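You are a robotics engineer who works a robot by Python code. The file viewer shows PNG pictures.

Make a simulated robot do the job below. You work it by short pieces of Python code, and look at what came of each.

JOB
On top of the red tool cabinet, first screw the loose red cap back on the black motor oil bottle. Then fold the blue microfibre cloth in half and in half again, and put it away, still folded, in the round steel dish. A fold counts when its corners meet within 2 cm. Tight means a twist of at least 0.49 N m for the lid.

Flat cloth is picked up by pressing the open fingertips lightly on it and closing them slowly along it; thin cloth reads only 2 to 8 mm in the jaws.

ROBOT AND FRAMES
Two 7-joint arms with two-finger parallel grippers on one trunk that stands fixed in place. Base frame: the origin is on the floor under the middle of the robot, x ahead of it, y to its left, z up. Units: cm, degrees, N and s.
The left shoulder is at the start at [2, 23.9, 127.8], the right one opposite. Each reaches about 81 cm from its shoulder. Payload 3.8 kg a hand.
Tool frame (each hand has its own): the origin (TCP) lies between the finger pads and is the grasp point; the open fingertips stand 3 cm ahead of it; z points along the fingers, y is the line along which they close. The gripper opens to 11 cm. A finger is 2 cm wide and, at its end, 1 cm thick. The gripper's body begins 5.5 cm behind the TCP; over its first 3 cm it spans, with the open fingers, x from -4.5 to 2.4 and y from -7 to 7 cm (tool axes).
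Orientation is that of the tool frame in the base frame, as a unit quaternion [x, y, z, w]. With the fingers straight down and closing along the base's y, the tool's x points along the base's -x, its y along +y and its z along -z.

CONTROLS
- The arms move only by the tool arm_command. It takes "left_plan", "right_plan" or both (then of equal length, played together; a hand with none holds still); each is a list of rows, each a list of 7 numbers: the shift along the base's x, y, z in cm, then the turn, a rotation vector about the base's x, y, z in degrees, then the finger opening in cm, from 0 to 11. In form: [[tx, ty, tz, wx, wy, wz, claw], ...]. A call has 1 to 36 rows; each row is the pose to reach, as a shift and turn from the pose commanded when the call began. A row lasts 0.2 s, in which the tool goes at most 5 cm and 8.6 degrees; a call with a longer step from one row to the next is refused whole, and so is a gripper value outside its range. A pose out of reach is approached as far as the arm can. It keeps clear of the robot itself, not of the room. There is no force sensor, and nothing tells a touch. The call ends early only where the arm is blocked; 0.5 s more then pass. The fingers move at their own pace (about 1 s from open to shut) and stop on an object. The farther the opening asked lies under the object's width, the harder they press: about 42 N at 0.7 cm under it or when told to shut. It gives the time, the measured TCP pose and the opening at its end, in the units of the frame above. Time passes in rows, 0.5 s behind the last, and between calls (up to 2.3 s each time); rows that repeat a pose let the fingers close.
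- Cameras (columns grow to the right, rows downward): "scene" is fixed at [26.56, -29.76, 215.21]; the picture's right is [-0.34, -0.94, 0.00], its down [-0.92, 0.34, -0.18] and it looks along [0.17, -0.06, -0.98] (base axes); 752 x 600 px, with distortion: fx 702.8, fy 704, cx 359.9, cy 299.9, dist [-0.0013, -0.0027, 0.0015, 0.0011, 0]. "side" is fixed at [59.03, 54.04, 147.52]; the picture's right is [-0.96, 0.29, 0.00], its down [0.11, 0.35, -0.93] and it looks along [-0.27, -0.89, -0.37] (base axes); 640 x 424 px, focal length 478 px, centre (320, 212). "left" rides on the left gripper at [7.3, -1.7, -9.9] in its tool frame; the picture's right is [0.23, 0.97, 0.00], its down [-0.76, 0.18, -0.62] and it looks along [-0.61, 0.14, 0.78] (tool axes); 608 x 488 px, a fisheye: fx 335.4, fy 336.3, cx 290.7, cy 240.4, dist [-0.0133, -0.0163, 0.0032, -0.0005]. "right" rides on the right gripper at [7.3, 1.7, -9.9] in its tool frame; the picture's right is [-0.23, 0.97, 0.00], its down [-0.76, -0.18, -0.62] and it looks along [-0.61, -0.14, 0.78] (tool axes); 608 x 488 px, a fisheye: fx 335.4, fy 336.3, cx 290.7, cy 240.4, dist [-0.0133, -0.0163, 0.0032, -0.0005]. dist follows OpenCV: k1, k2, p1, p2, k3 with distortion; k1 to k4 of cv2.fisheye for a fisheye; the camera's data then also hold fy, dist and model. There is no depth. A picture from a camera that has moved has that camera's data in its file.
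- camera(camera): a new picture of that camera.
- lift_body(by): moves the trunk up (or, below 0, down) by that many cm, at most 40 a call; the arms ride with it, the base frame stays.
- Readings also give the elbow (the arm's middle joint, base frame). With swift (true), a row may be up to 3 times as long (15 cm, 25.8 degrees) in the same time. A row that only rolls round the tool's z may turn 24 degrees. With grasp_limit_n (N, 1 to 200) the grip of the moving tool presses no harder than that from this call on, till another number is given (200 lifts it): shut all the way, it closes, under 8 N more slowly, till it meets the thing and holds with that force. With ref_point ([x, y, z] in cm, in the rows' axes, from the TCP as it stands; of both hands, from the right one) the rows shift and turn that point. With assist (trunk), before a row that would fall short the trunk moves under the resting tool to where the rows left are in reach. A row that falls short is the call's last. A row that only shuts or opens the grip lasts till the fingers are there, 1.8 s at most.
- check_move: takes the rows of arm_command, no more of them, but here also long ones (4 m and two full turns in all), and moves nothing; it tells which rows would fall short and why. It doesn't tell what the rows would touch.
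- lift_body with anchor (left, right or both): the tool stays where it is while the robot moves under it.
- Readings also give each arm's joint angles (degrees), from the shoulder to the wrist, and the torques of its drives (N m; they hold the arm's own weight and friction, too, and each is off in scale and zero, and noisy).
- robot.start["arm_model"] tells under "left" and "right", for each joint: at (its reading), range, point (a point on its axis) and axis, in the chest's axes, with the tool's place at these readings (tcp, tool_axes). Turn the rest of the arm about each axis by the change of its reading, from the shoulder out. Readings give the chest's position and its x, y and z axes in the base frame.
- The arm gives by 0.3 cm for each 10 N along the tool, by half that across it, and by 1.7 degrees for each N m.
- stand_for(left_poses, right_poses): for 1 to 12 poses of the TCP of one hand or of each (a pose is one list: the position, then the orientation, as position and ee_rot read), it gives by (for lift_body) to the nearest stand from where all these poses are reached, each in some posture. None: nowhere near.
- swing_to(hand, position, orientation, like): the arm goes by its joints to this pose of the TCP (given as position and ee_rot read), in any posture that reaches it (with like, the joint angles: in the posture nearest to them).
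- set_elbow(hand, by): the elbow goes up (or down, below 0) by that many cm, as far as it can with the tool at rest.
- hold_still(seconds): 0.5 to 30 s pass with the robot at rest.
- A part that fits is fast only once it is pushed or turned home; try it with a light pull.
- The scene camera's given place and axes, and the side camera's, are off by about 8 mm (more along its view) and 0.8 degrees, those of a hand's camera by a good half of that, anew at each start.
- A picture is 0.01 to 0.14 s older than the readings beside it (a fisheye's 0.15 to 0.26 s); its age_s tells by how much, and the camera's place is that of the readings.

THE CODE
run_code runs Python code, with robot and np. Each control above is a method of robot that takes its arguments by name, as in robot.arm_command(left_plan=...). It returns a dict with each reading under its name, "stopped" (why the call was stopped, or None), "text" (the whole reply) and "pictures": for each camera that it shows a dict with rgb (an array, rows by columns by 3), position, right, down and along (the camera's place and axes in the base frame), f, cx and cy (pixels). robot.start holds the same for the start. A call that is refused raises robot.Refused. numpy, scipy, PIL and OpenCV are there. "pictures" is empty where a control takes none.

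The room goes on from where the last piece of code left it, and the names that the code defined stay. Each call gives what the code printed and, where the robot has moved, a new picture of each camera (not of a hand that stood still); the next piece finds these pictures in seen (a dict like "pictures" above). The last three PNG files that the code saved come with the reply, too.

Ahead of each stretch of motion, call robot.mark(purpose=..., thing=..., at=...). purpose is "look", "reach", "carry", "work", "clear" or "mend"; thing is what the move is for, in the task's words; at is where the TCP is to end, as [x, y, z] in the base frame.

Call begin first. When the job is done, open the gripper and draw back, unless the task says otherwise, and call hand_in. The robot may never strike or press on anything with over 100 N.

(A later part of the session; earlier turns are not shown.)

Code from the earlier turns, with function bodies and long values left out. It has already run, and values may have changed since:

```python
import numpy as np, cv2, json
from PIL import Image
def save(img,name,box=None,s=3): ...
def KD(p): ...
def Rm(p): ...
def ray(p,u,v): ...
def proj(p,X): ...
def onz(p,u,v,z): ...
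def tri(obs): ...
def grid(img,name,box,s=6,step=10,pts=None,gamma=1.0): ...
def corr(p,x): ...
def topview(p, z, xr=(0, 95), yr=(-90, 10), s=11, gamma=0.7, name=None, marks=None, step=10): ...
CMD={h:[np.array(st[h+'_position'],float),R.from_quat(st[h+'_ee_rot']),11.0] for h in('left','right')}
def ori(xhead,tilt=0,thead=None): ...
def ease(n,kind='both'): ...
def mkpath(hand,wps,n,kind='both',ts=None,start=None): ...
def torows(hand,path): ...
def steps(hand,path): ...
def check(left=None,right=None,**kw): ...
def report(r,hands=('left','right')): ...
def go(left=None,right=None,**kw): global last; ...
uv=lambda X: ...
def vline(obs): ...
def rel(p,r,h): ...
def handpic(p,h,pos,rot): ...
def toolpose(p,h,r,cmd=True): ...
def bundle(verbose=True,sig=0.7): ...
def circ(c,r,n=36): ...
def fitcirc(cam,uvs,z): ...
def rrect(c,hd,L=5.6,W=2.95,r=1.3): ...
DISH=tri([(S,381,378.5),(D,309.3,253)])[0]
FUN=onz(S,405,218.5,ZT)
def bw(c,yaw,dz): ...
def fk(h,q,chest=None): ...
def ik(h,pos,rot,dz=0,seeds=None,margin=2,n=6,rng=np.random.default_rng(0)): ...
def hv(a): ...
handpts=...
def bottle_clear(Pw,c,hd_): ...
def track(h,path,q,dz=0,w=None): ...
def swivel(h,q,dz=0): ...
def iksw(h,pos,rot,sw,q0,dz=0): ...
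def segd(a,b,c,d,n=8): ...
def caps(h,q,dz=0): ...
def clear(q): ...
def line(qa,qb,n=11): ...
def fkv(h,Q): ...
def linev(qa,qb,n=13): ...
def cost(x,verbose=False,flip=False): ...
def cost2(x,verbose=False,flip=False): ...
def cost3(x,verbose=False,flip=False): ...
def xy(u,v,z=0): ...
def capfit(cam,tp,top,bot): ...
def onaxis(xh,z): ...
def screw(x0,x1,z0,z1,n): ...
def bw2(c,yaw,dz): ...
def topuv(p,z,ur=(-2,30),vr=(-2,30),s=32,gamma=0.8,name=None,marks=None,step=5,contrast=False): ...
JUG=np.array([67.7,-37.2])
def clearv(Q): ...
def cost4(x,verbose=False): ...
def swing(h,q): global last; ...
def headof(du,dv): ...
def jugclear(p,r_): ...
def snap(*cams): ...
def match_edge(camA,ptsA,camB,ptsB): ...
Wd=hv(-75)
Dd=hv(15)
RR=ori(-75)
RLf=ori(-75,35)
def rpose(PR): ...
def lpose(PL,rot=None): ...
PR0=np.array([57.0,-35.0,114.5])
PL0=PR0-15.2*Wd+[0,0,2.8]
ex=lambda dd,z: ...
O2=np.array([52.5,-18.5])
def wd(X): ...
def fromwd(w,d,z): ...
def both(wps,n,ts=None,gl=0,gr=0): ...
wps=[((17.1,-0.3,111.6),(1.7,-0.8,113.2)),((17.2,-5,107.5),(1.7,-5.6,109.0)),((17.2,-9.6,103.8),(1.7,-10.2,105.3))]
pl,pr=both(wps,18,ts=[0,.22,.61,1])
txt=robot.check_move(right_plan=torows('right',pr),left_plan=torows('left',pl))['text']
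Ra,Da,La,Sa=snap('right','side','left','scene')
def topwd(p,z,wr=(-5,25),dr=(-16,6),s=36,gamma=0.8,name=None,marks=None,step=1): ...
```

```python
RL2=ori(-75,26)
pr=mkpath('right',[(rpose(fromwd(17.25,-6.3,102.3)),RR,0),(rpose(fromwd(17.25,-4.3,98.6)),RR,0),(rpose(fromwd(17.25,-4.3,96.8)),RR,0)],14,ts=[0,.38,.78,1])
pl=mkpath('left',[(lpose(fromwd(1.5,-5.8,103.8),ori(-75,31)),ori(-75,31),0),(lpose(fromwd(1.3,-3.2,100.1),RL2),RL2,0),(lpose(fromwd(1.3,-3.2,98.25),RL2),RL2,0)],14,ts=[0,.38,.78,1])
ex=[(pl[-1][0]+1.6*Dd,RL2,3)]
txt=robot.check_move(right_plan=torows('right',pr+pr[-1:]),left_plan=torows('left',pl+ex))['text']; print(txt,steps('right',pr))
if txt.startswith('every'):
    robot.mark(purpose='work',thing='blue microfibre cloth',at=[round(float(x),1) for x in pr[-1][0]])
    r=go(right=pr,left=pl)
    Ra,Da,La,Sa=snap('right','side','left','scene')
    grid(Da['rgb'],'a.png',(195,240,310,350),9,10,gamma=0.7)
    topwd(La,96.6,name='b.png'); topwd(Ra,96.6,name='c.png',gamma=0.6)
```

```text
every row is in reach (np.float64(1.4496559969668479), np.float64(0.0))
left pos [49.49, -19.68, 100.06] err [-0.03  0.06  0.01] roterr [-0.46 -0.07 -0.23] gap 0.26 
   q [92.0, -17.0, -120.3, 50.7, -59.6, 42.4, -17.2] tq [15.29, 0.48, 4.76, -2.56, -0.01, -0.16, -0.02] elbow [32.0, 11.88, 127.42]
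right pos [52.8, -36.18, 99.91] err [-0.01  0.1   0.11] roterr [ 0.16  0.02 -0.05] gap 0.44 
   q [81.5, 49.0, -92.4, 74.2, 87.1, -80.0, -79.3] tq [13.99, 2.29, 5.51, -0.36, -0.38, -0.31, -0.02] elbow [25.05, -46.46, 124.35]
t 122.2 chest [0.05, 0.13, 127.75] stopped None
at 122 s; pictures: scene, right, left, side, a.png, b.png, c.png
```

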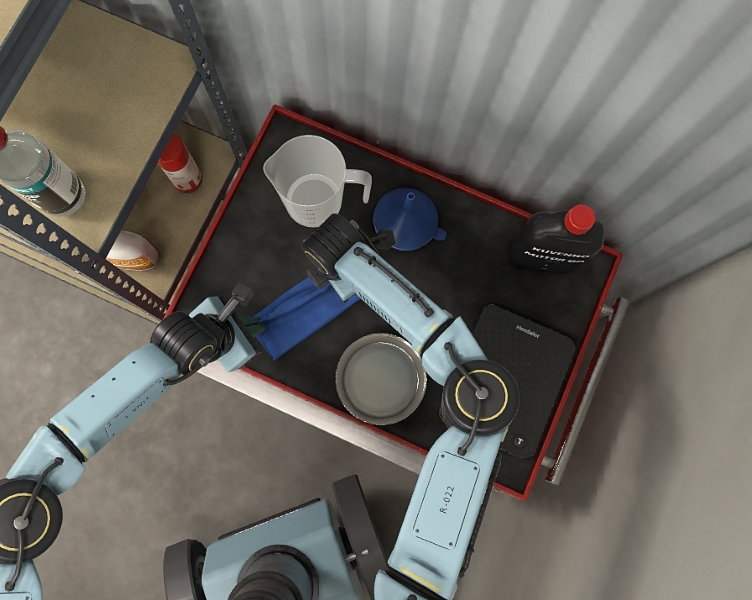

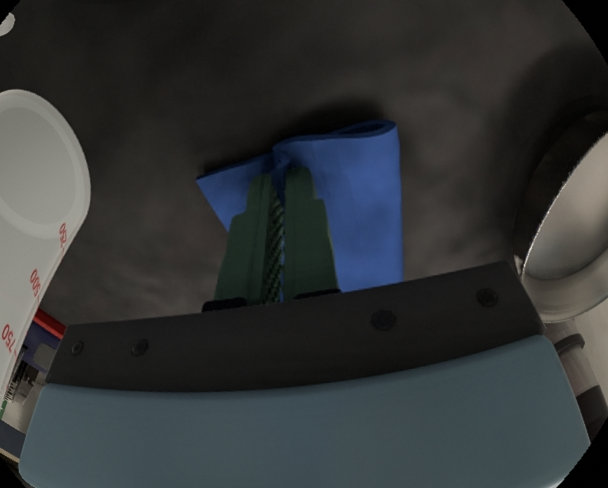

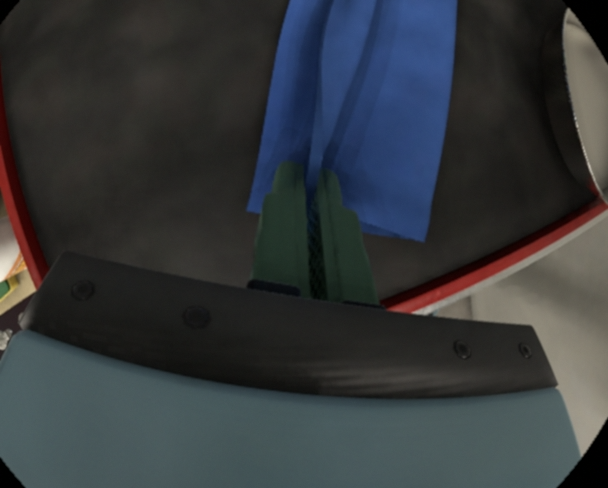

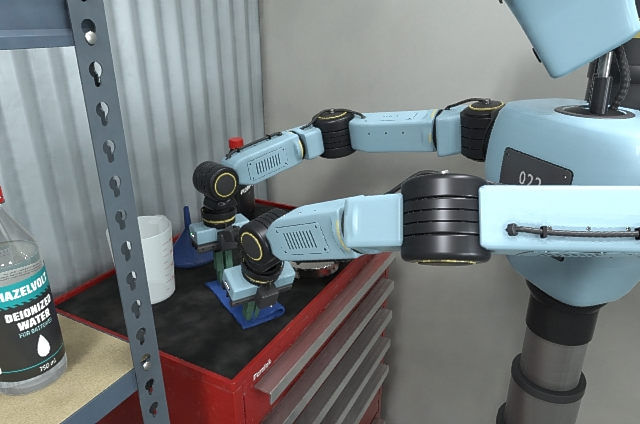

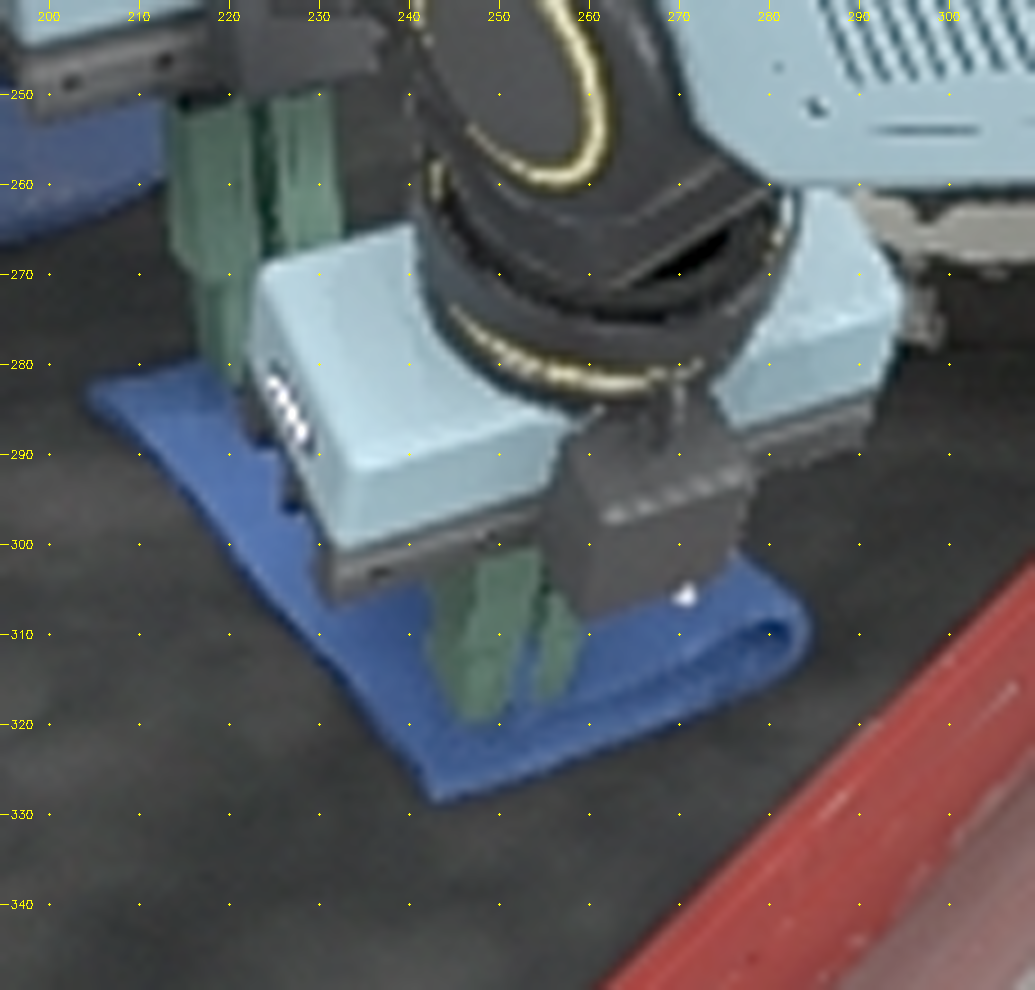

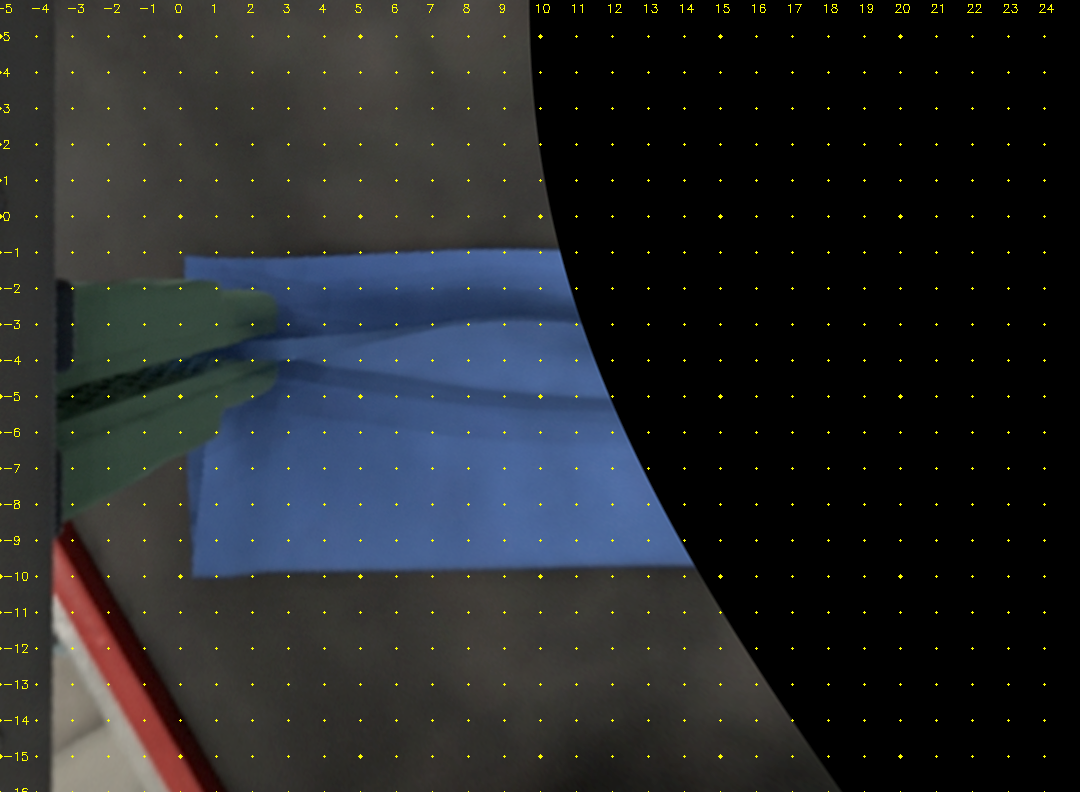

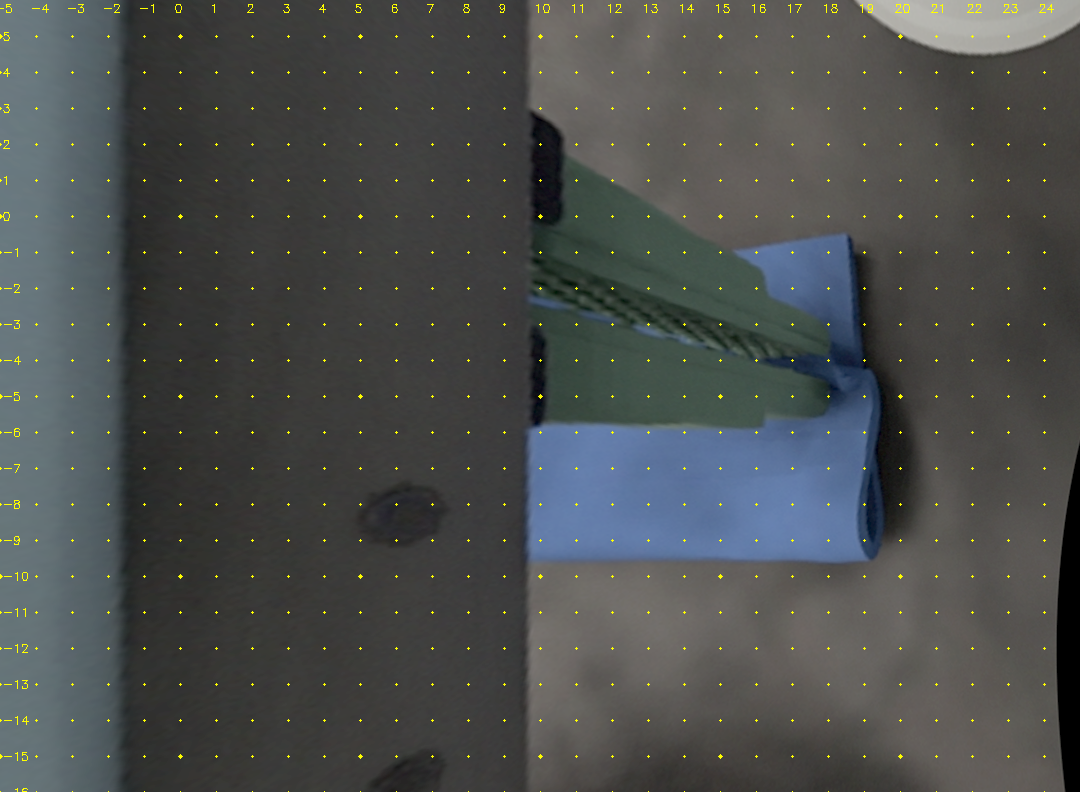

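```python
p_r=CMD['right'][0]-[0,0,0.1]; p_l=CMD['left'][0]
gr=[1.0,1.7,2.4,3.1,3.8,4.2]; gl=[0.8,1.4,2.0,2.6,3.1,3.5]
pr=[(p_r+Dd*(g-0.44)/2*0.95,RR,g) for g in gr]; pl=[(p_l+Dd*(g-0.26)/2,RL2,g) for g in gl]
pr+=mkpath('right',[(pr[-1][0]+[0,0,2.5]-0.3*Dd,RR,4.2),(rpose(fromwd(16.5,-4.5,105)),RR,4.2)],10,start=pr[-1])
pl+=mkpath('left',[(pl[-1][0]+[0,0,2.5],RL2,3.5),(lpose(fromwd(-2.5,-4,106),RLf),RLf,3.5)],10,start=pl[-1])
print([round(jugclear(p,r_),1) for p,r_,g in pr])
txt=robot.check_move(right_plan=torows('right',pr),left_plan=torows('left',pl))['text']; print(txt,steps('right',pr))
if txt.startswith('every'):
    robot.mark(purpose='clear',thing='blue microfibre cloth',at=[round(float(x),1) for x in pr[-1][0]])
    r=go(right=pr,left=pl)
```

```text
[2.8, 2.5, 2.2, 1.8, 1.5, 1.4, 1.4, 1.4, 1.5, 1.7, 2.0, 2.4, 3.2, 3.9, 4.4, 4.6]
every row is in reach (np.float64(1.4624922534503895), np.float64(0.0))
left pos [47.59, -16.06, 107.63] err [-0.1  -0.05 -0.01] roterr [0.21 0.11 0.14] gap 3.44 
   q [104.4, -3.2, -119.4, 76.9, -62.8, 30.6, -6.8] tq [15.36, 1.88, 6.5, -2.89, 0.08, -0.45, -0.07] elbow [33.46, 19.47, 134.96]
right pos [52.18, -35.66, 107.88] err [-0.24 -0.06 -0.12] roterr [ 0.16  0.02 -0.05] gap 4.19 
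   q [88.5, 50.7, -89.7, 78.7, 89.4, -89.0, -77.0] tq [14.91, 0.34, 6.53, -0.27, -0.06, -0.19, -0.09] elbow [24.73, -46.76, 127.41]
t 125.7 chest [0.03, 0.03, 128.01] stopped None
at 126 s; pictures: scene, right, left, side
```

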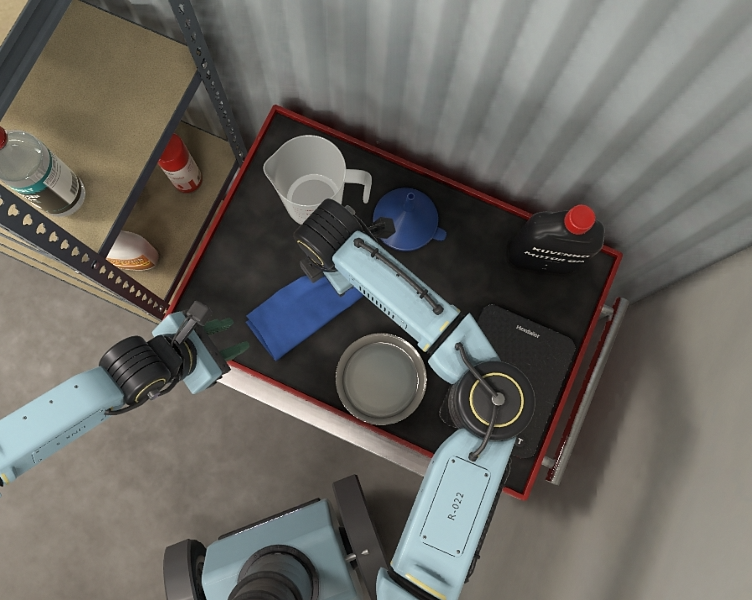

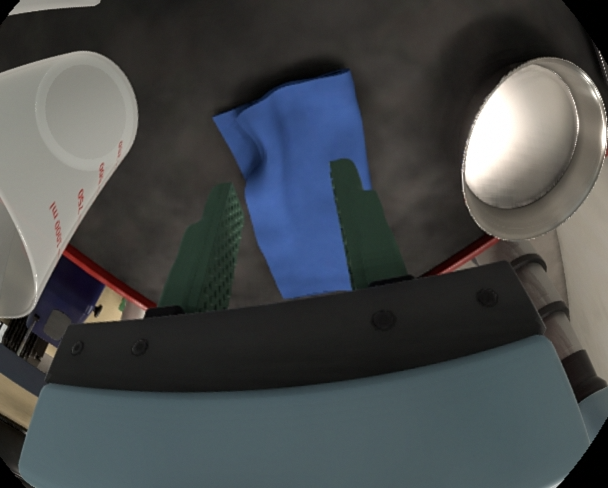

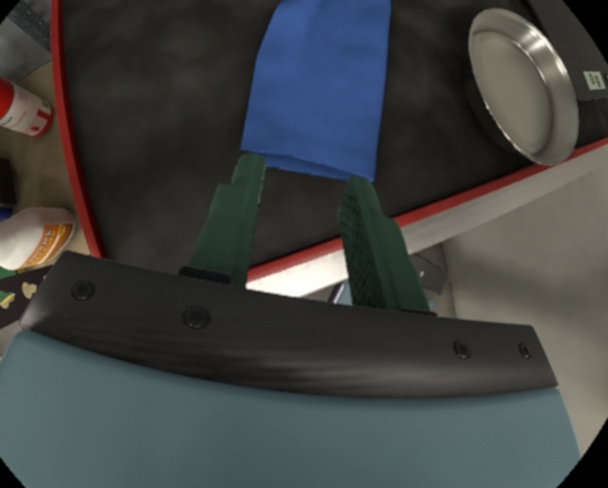

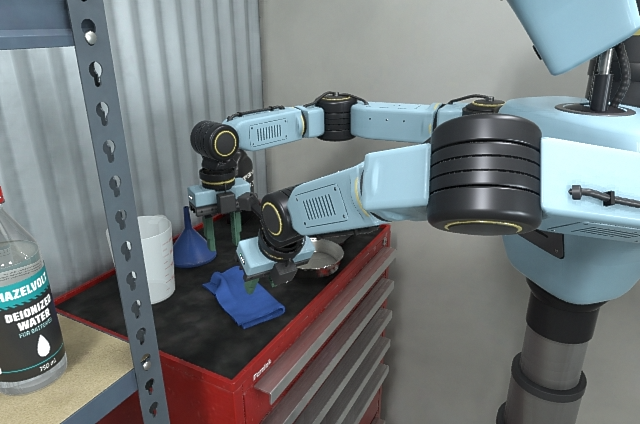

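```python
Ra,Da,La,Sa=snap('right','side','left','scene')
grid(Da['rgb'],'a.png',(195,250,310,345),9,10,gamma=0.7)
topwd(La,96.6,name='b.png'); topwd(Ra,96.6,name='c.png',gamma=0.6)
```

```text
at 126 s; pictures: a.png, b.png, c.png
```

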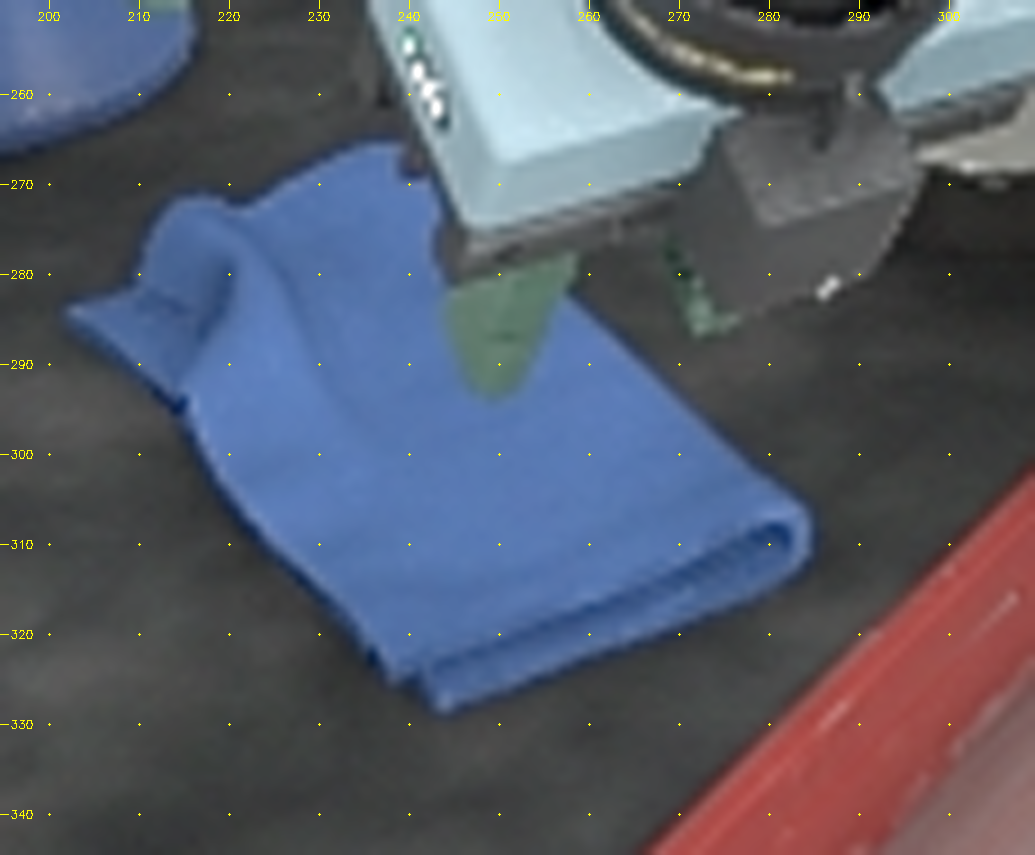

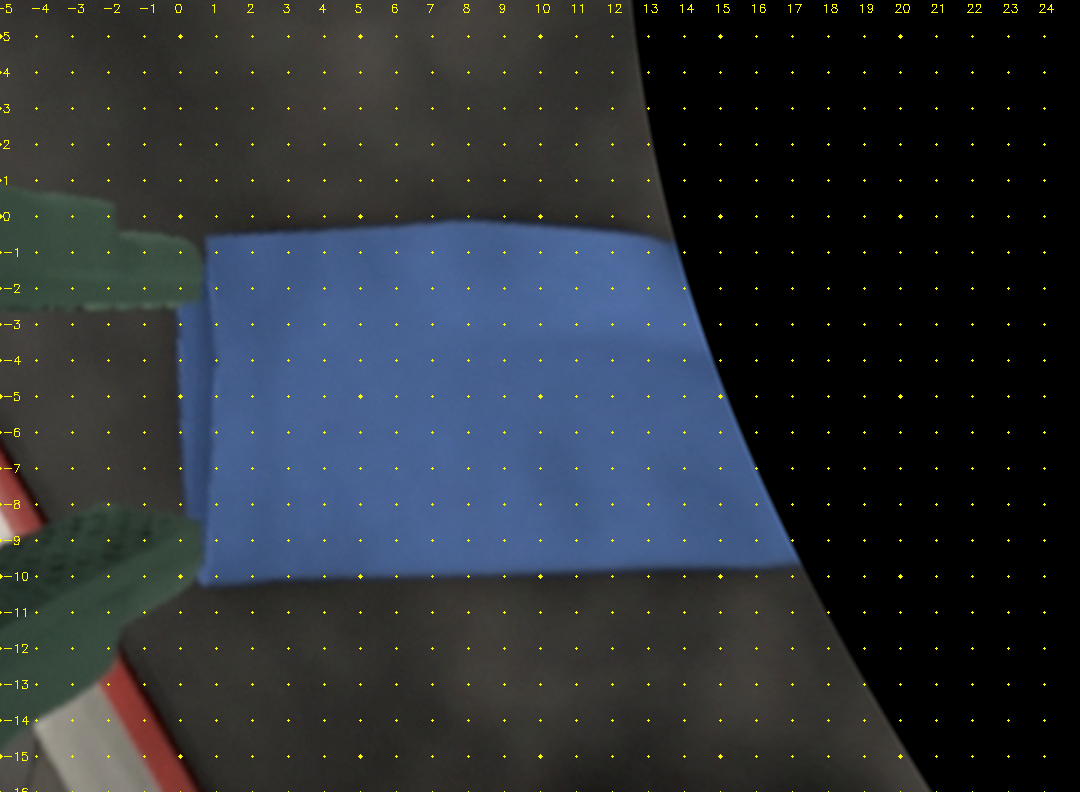

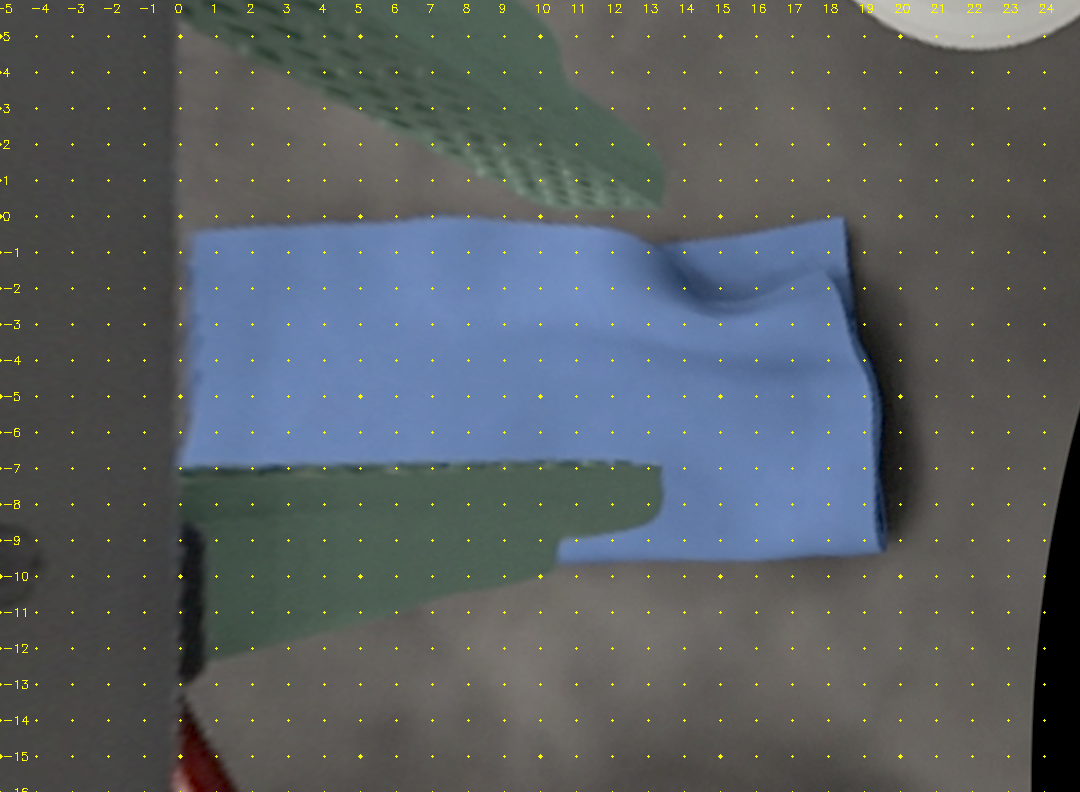

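```python
grid(Ra['rgb'],'a.png',(200,55,380,215),7,10,gamma=0.7)
for n,o in [('nr bottom',[(Da,202,284),(Ra,213,116)]),('fr top',[(Da,210,281.5),(Ra,236,110)]),('fl top',[(Da,237.5,324.5),(La,242,149.5)])]:
    X,e=tri(o); print(n,wd(X),e)
print(wd(onz(Da,243.5,328.3,96.2)))
```

```text
nr bottom [18.46  0.05 96.47] [0.14, 0.14]
fr top [18.44 -1.63 96.57] [0.09, 0.09]
fl top [ 0.78 -0.55 96.74] [0.19, 0.19]
[-0.03 -1.12 96.2 ]
at 126 s; pictures: a.png
```

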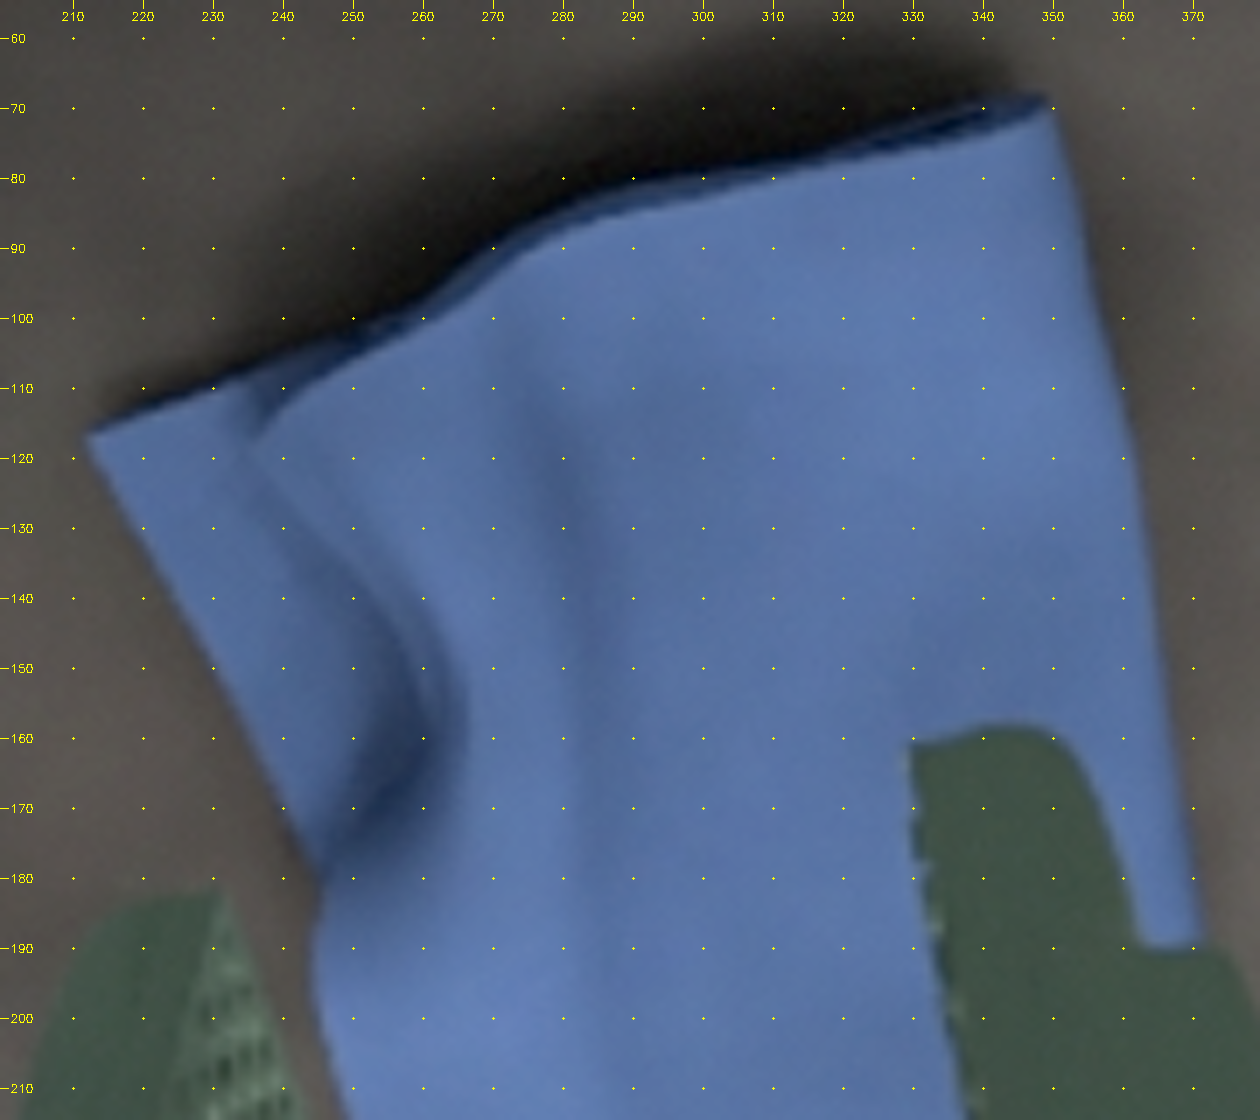

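```python
def match2(camA,ptsA,camB,ptsB):
    B=np.array(ptsB,float); t=np.r_[0,np.cumsum(np.linalg.norm(np.diff(B,axis=0),axis=1))]; tt=np.linspace(0,t[-1],150); Bi=np.c_[np.interp(tt,t,B[:,0]),np.interp(tt,t,B[:,1])]
    for a in ptsA:
        c=[tri([(camA,*a),(camB,*b)]) for b in Bi]; er=np.array([x[1][0] for x in c])
        ks=[k for k in range(len(c)) if er[k]<0.12 and er[k]<=er[max(0,k-8):k+9].min()]
        print('  ',a,[(wd(c[k][0]).round(1).tolist(),Bi[k].round().tolist()) for k in ks[::max(1,len(ks)//3)]])
print('far edge'); match2(Ra,[(236,117),(248,129),(260,143),(264,155),(260,168),(247,180)],Da,[(210,281.5),(212,276),(216,274.5),(220,278),(219,284),(216,291),(215,295)])
print('right edge'); match2(Ra,[(245,108),(260,100),(272,91),(290,84),(320,78)],Da,[(210,281.5),(211,275),(215,271.3),(221,272.5),(228,269),(235,265.5),(240,266)])
```

```text
far edge
   (236, 117) [([18.2, -1.8, 97.4], [211.0, 278.0])]
   (248, 129) [([17.5, -2.5, 98.4], [215.0, 275.0]), ([17.5, -2.5, 98.4], [215.0, 275.0]), ([16.3, -1.7, 94.5], [215.0, 295.0])]
   (260, 143) [([16.4, -2.9, 98.2], [219.0, 277.0]), ([16.0, -2.7, 97.3], [219.0, 282.0]), ([16.0, -2.7, 97.3], [219.0, 282.0])]
   (264, 155) [([15.6, -2.9, 98.4], [220.0, 278.0]), ([15.6, -2.9, 98.4], [220.0, 278.0]), ([15.6, -2.9, 98.3], [220.0, 278.0])]
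   (260, 168) [([15.0, -2.6, 98.9], [220.0, 278.0]), ([14.9, -2.6, 98.7], [220.0, 279.0]), ([14.9, -2.5, 98.7], [220.0, 279.0]), ([14.9, -2.5, 98.6], [220.0, 279.0])]
   (247, 180) [([14.9, -1.8, 99.9], [216.0, 275.0]), ([13.4, -1.1, 97.1], [216.0, 291.0])]
right edge
   (245, 108) [([18.8, -2.7, 98.3], [214.0, 272.0])]
   (260, 100) [([19.0, -3.6, 98.0], [218.0, 272.0])]
   (272, 91) [([19.3, -4.4, 97.5], [221.0, 272.0])]
   (290, 84) [([19.5, -5.5, 97.6], [226.0, 270.0])]
   (320, 78) [([19.6, -7.4, 98.0], [233.0, 266.0])]
at 126 s; pictures: none, as the robot has not moved
```

```python
import inspect
print(type(wd),type(fromwd))
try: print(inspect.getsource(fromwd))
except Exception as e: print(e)
print(CMD)
Ra,Da,La,Sa=snap('right','side','left','scene')
Image.fromarray(Sa['rgb']).save('s.png')
Image.fromarray(np.ascontiguousarray(Ra['rgb'])).resize((1216,976),Image.BICUBIC).save('r.png')
Image.fromarray(np.ascontiguousarray(Da['rgb'])).resize((1280,848),Image.BICUBIC).save('d.png')
```

```text
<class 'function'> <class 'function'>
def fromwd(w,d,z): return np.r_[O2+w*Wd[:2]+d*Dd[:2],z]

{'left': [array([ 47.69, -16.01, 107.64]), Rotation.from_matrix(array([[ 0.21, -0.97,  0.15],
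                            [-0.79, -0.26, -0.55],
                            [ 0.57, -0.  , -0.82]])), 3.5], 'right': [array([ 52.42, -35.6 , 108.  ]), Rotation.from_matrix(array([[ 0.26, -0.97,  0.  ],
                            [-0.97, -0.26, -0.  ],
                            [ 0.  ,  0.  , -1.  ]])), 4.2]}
at 126 s; pictures: s.png, r.png, d.png
```

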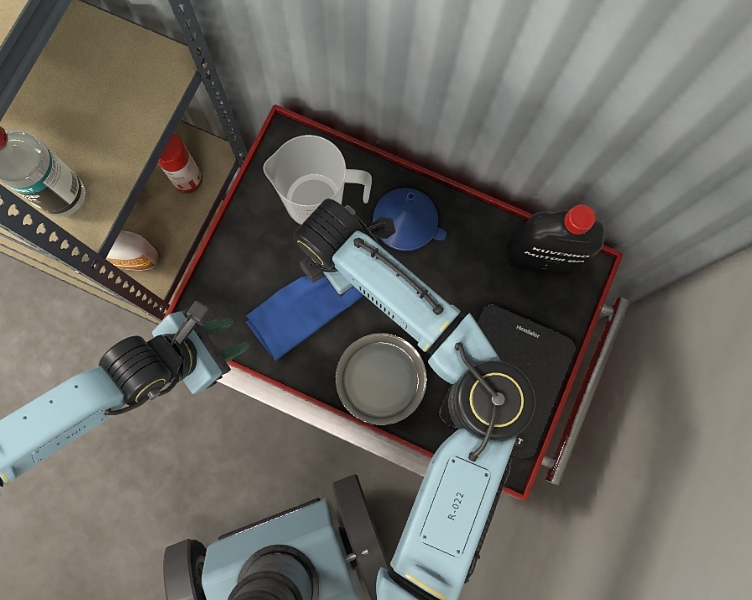

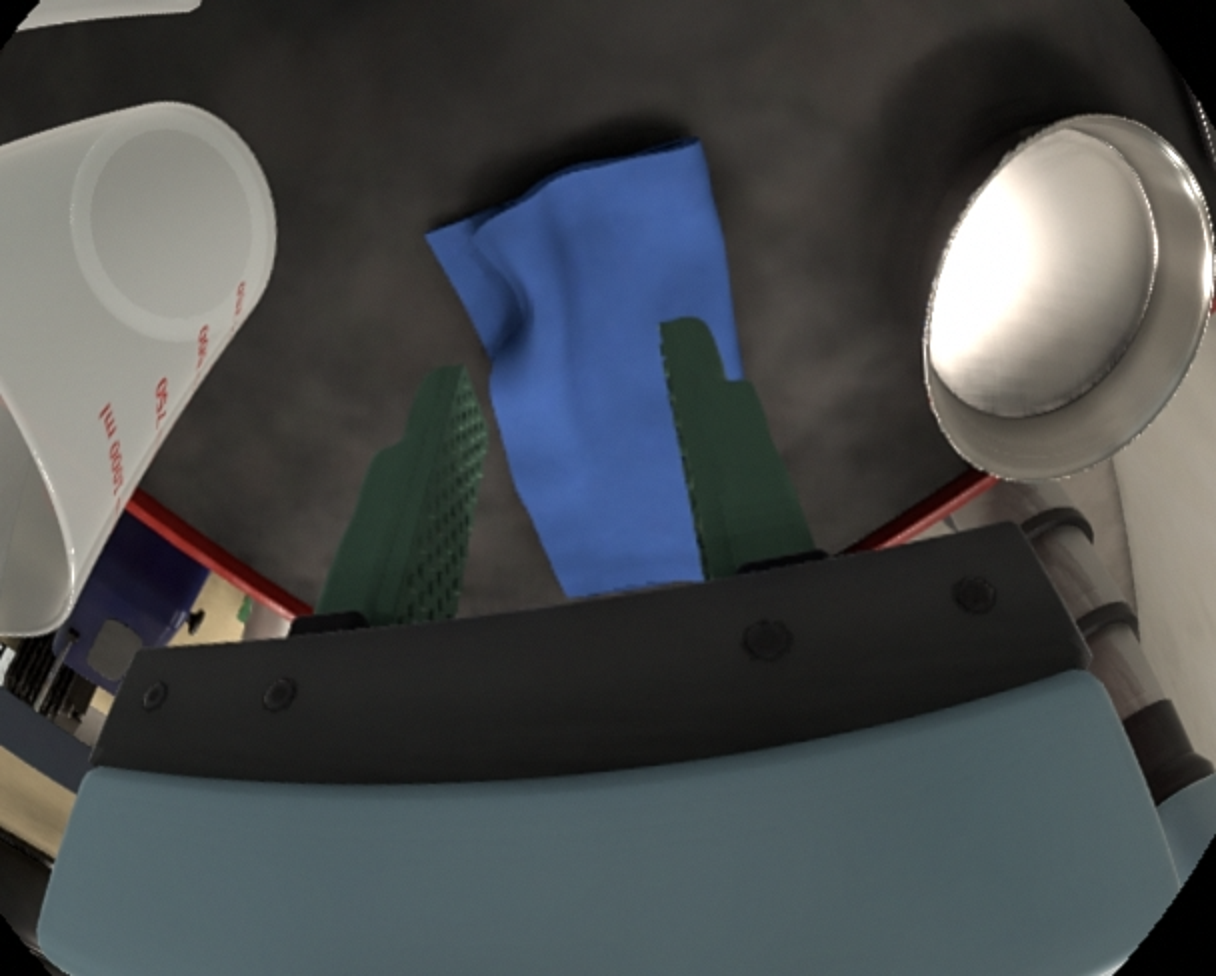

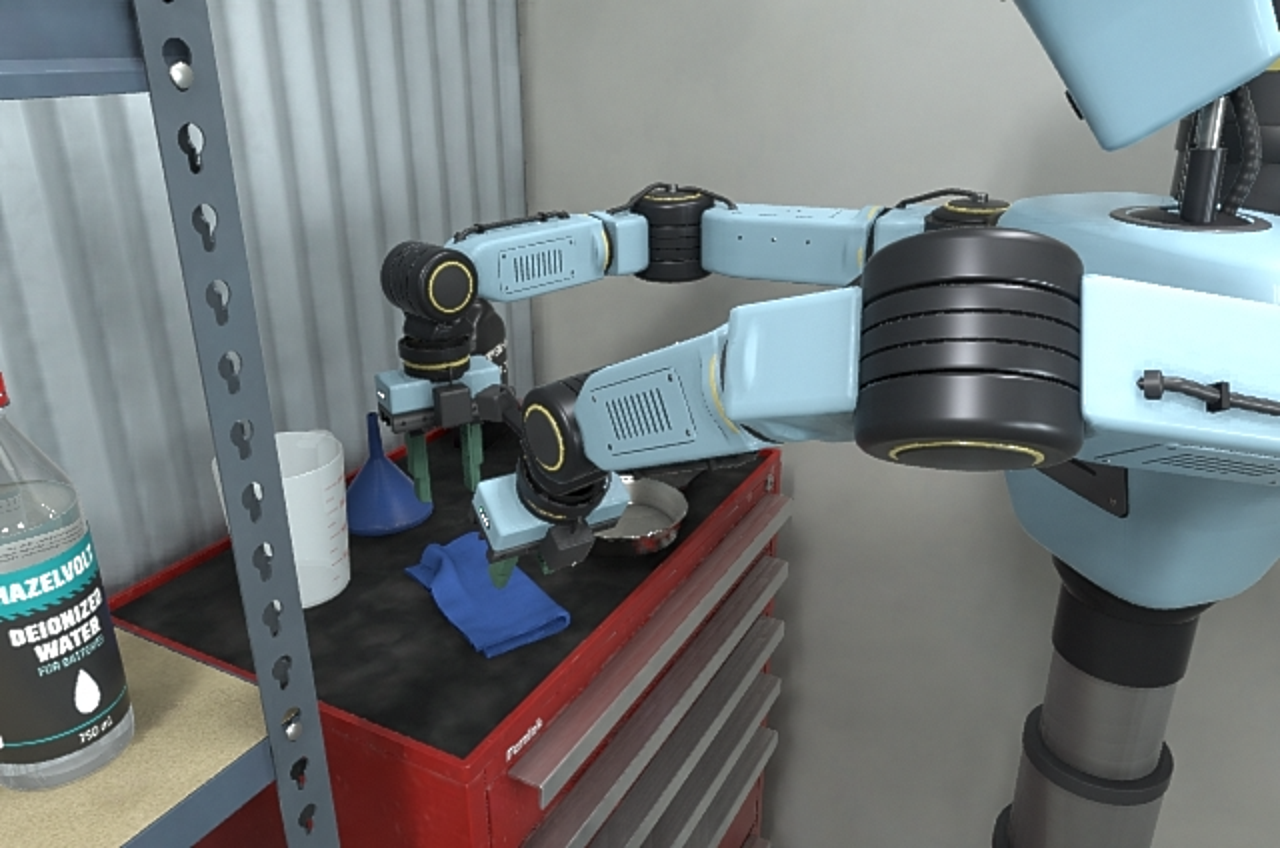

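```python
grid(Ra['rgb'],'r.png',(195,55,385,230),6,10,gamma=0.8)
grid(Da['rgb'],'d.png',(195,255,295,340),10,10,gamma=0.8)
Image.fromarray(np.ascontiguousarray(La['rgb'])).resize((1216,976),Image.BICUBIC).save('l.png')
```

```text
at 126 s; pictures: r.png, d.png, l.png
```

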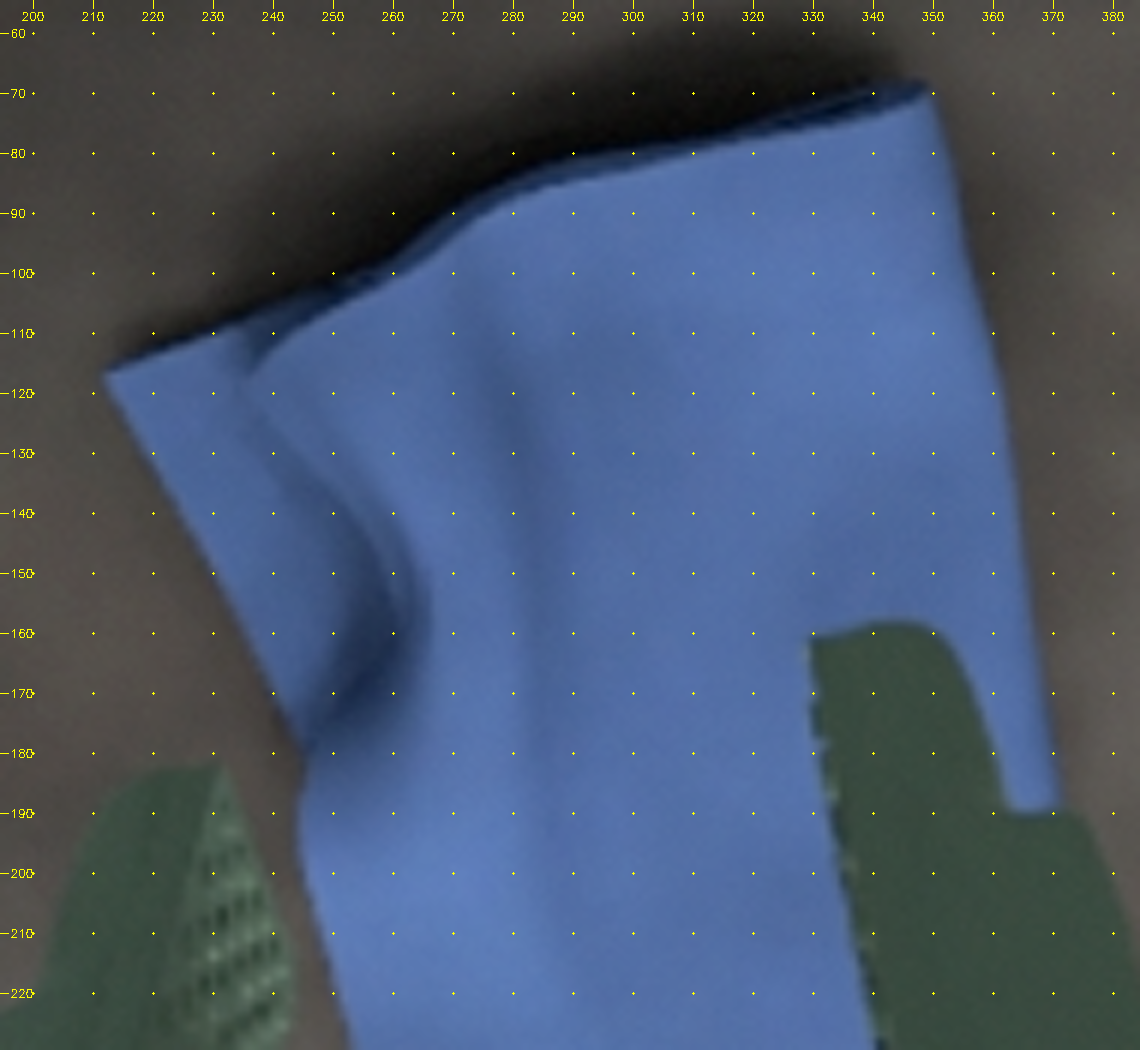

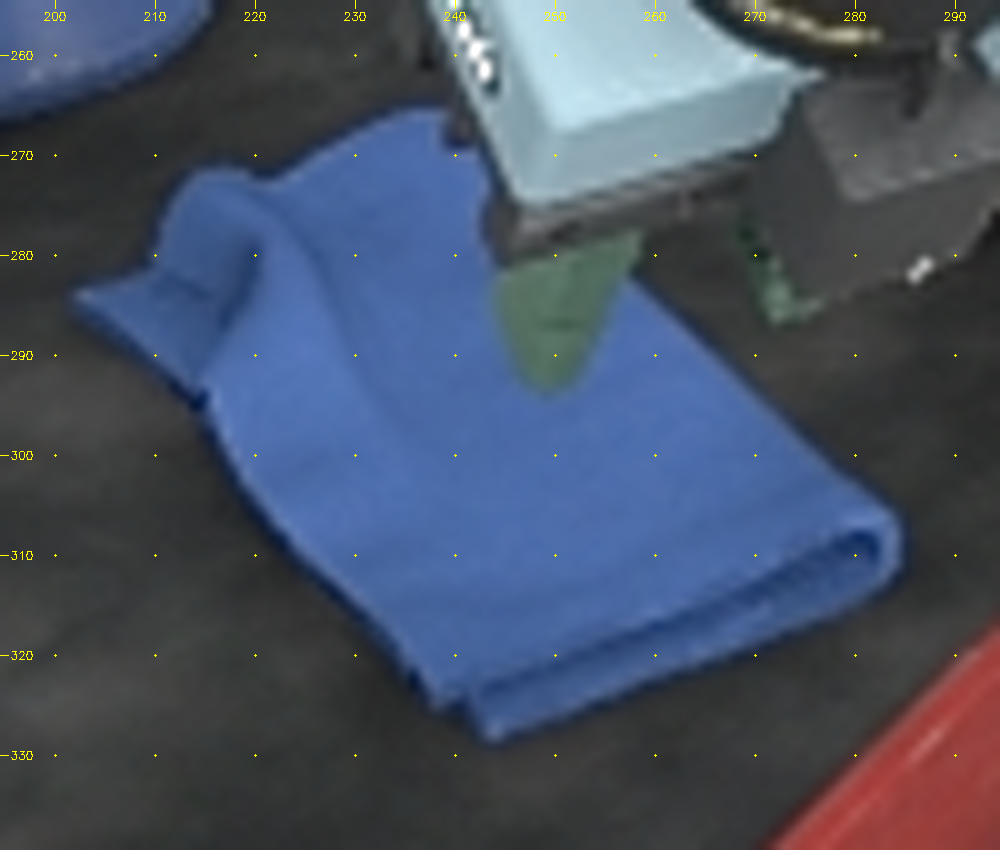

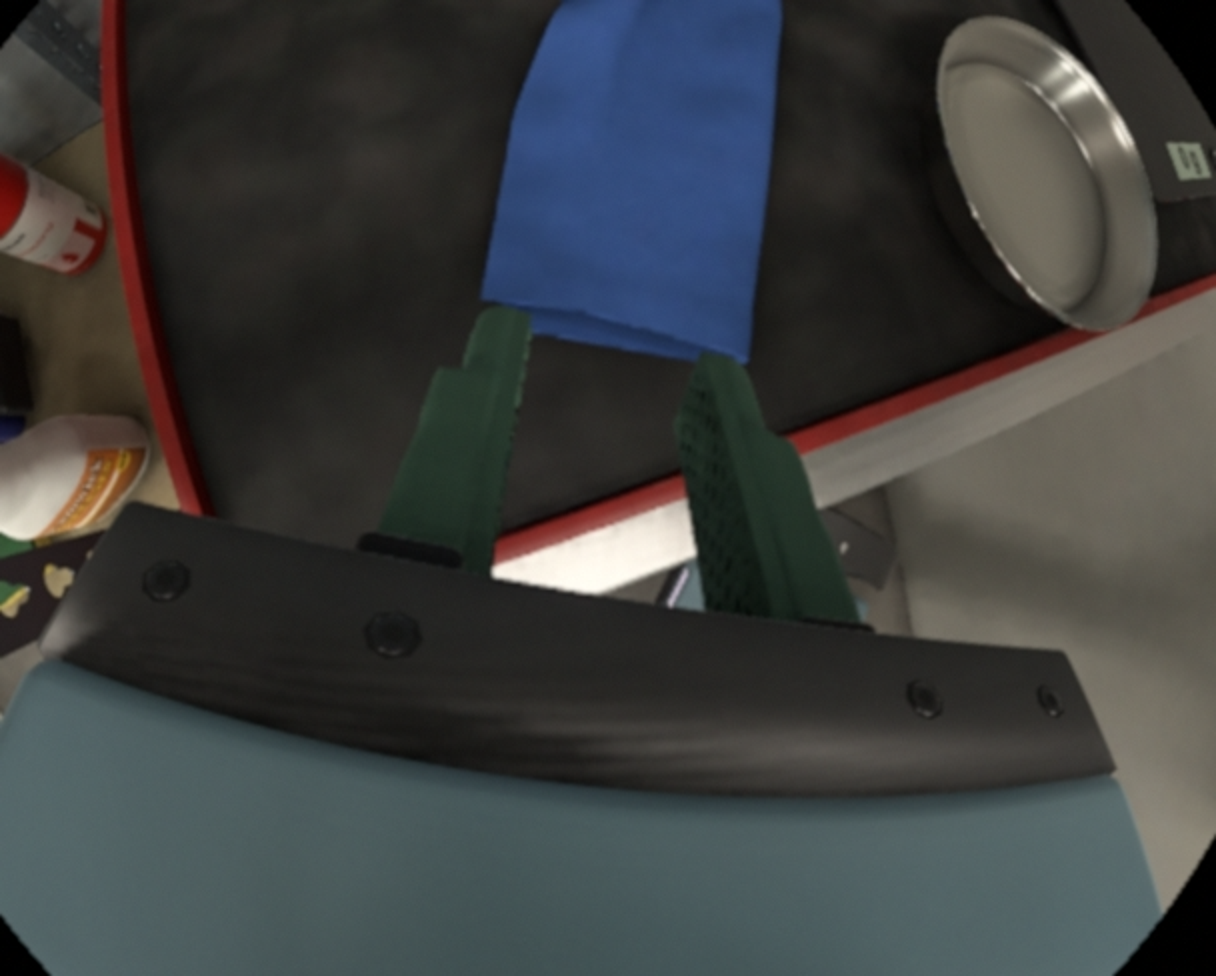

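```python
for nm,a,b in [('lower',(211.5,116.5),(202,284)),('top',(236,117),(209.7,281.5)),('mouth',(262,158),(219.5,279.5))]:
    X=tri([(Ra,*a),(Da,*b)])
    print(nm,X if not isinstance(X,tuple) else X, wd(X[0] if isinstance(X,tuple) else X))
def tipp(P,rot): return np.array(P)-3*rot.apply([0,0,1])
for tilt in (0,8,12,16,20):
    rot=ori(-75,tilt,15)
    print(tilt,[round(jugclear(tipp(fromwd(w,d,z),rot),rot),2) for w,d,z in[(17,-2.8,97.1),(17,-2.5,99.5),(17,-0.7,99.5)]])
print(handpts.min(0),handpts.max(0),len(handpts))
topwd(Ra,96.6,(10,23),(-12,3),60,name='t.png');
```

```text
lower (array([ 57.38, -36.29,  96.5 ]), [0.09, 0.09]) [18.45  0.11 96.5 ]
top (array([ 55.72, -36.33,  96.8 ]), [0.14, 0.14]) [18.05 -1.5  96.8 ]
mouth (array([ 53.87, -34.03,  98.24]), [0.08, 0.08]) [15.36 -2.69 98.24]
0 [1.71, 1.42, 0.0]
8 [2.88, 2.59, 0.9]
12 [3.5, 3.21, 1.51]
16 [4.04, 3.76, 2.14]
20 [4.11, 3.84, 2.24]
[-4.5 -5.6 -9. ] [9.5 5.6 3. ] 36
at 126 s; pictures: t.png
```

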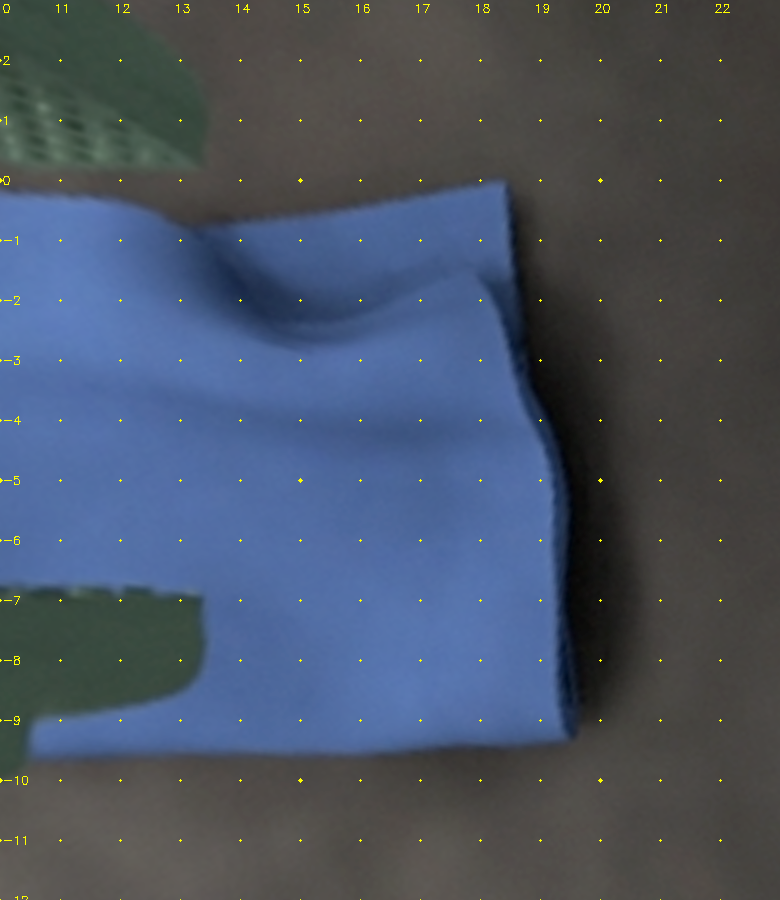

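```python
RT=ori(-75,12,15)
n=8
pr=mkpath('right',[(tipp(fromwd(16.9,-2.9,100.0),RT),RT,3.6),(tipp(fromwd(16.9,-2.8,97.4),RT),RT,3.6)],n,ts=[0,0.68,1])
gs=[3.0,2.4,1.8,1.2,0.6,0.0,0.0]
zs=[97.35,97.28,97.2,97.12,97.08,97.05,97.05]
pr+= [(tipp(fromwd(16.9,-2.8,z),RT),RT,g) for g,z in zip(gs,zs)]
RL2=ori(-58,58)
pl=mkpath('left',[((41.5,-5,110),RL2,3.5)],10); pl+=[pl[-1]]*(len(pr)-len(pl))
print(steps('right',pr),steps('left',pl),len(pr))
print(robot.check_move(right_plan=torows('right',pr),left_plan=torows('left',pl))['text'])
print([round(jugclear(p,r),1) for p,r,g in pr])
X=pl[-1][0]+RL2.apply(handpts); print(X.min(0),X.max(0))
uvs=proj(Da,X); print(uvs.min(0),uvs.max(0))
```

```text
(np.float64(1.6307970628824606), np.float64(3.6953762583481535)) (np.float64(2.1870618833483495), np.float64(4.855137012157771)) 15
every row is in reach
[4.4, 4.1, 3.6, 3.4, 3.6, 3.5, 3.5, 3.5, 3.5, 3.5, 3.5, 3.5, 3.5, 3.5, 3.5]
[ 32.03  -9.62 107.56] [ 46.35   5.52 122.3 ]
[285.2  210.83] [389.88 324.56]
at 126 s; pictures: scene, side
```

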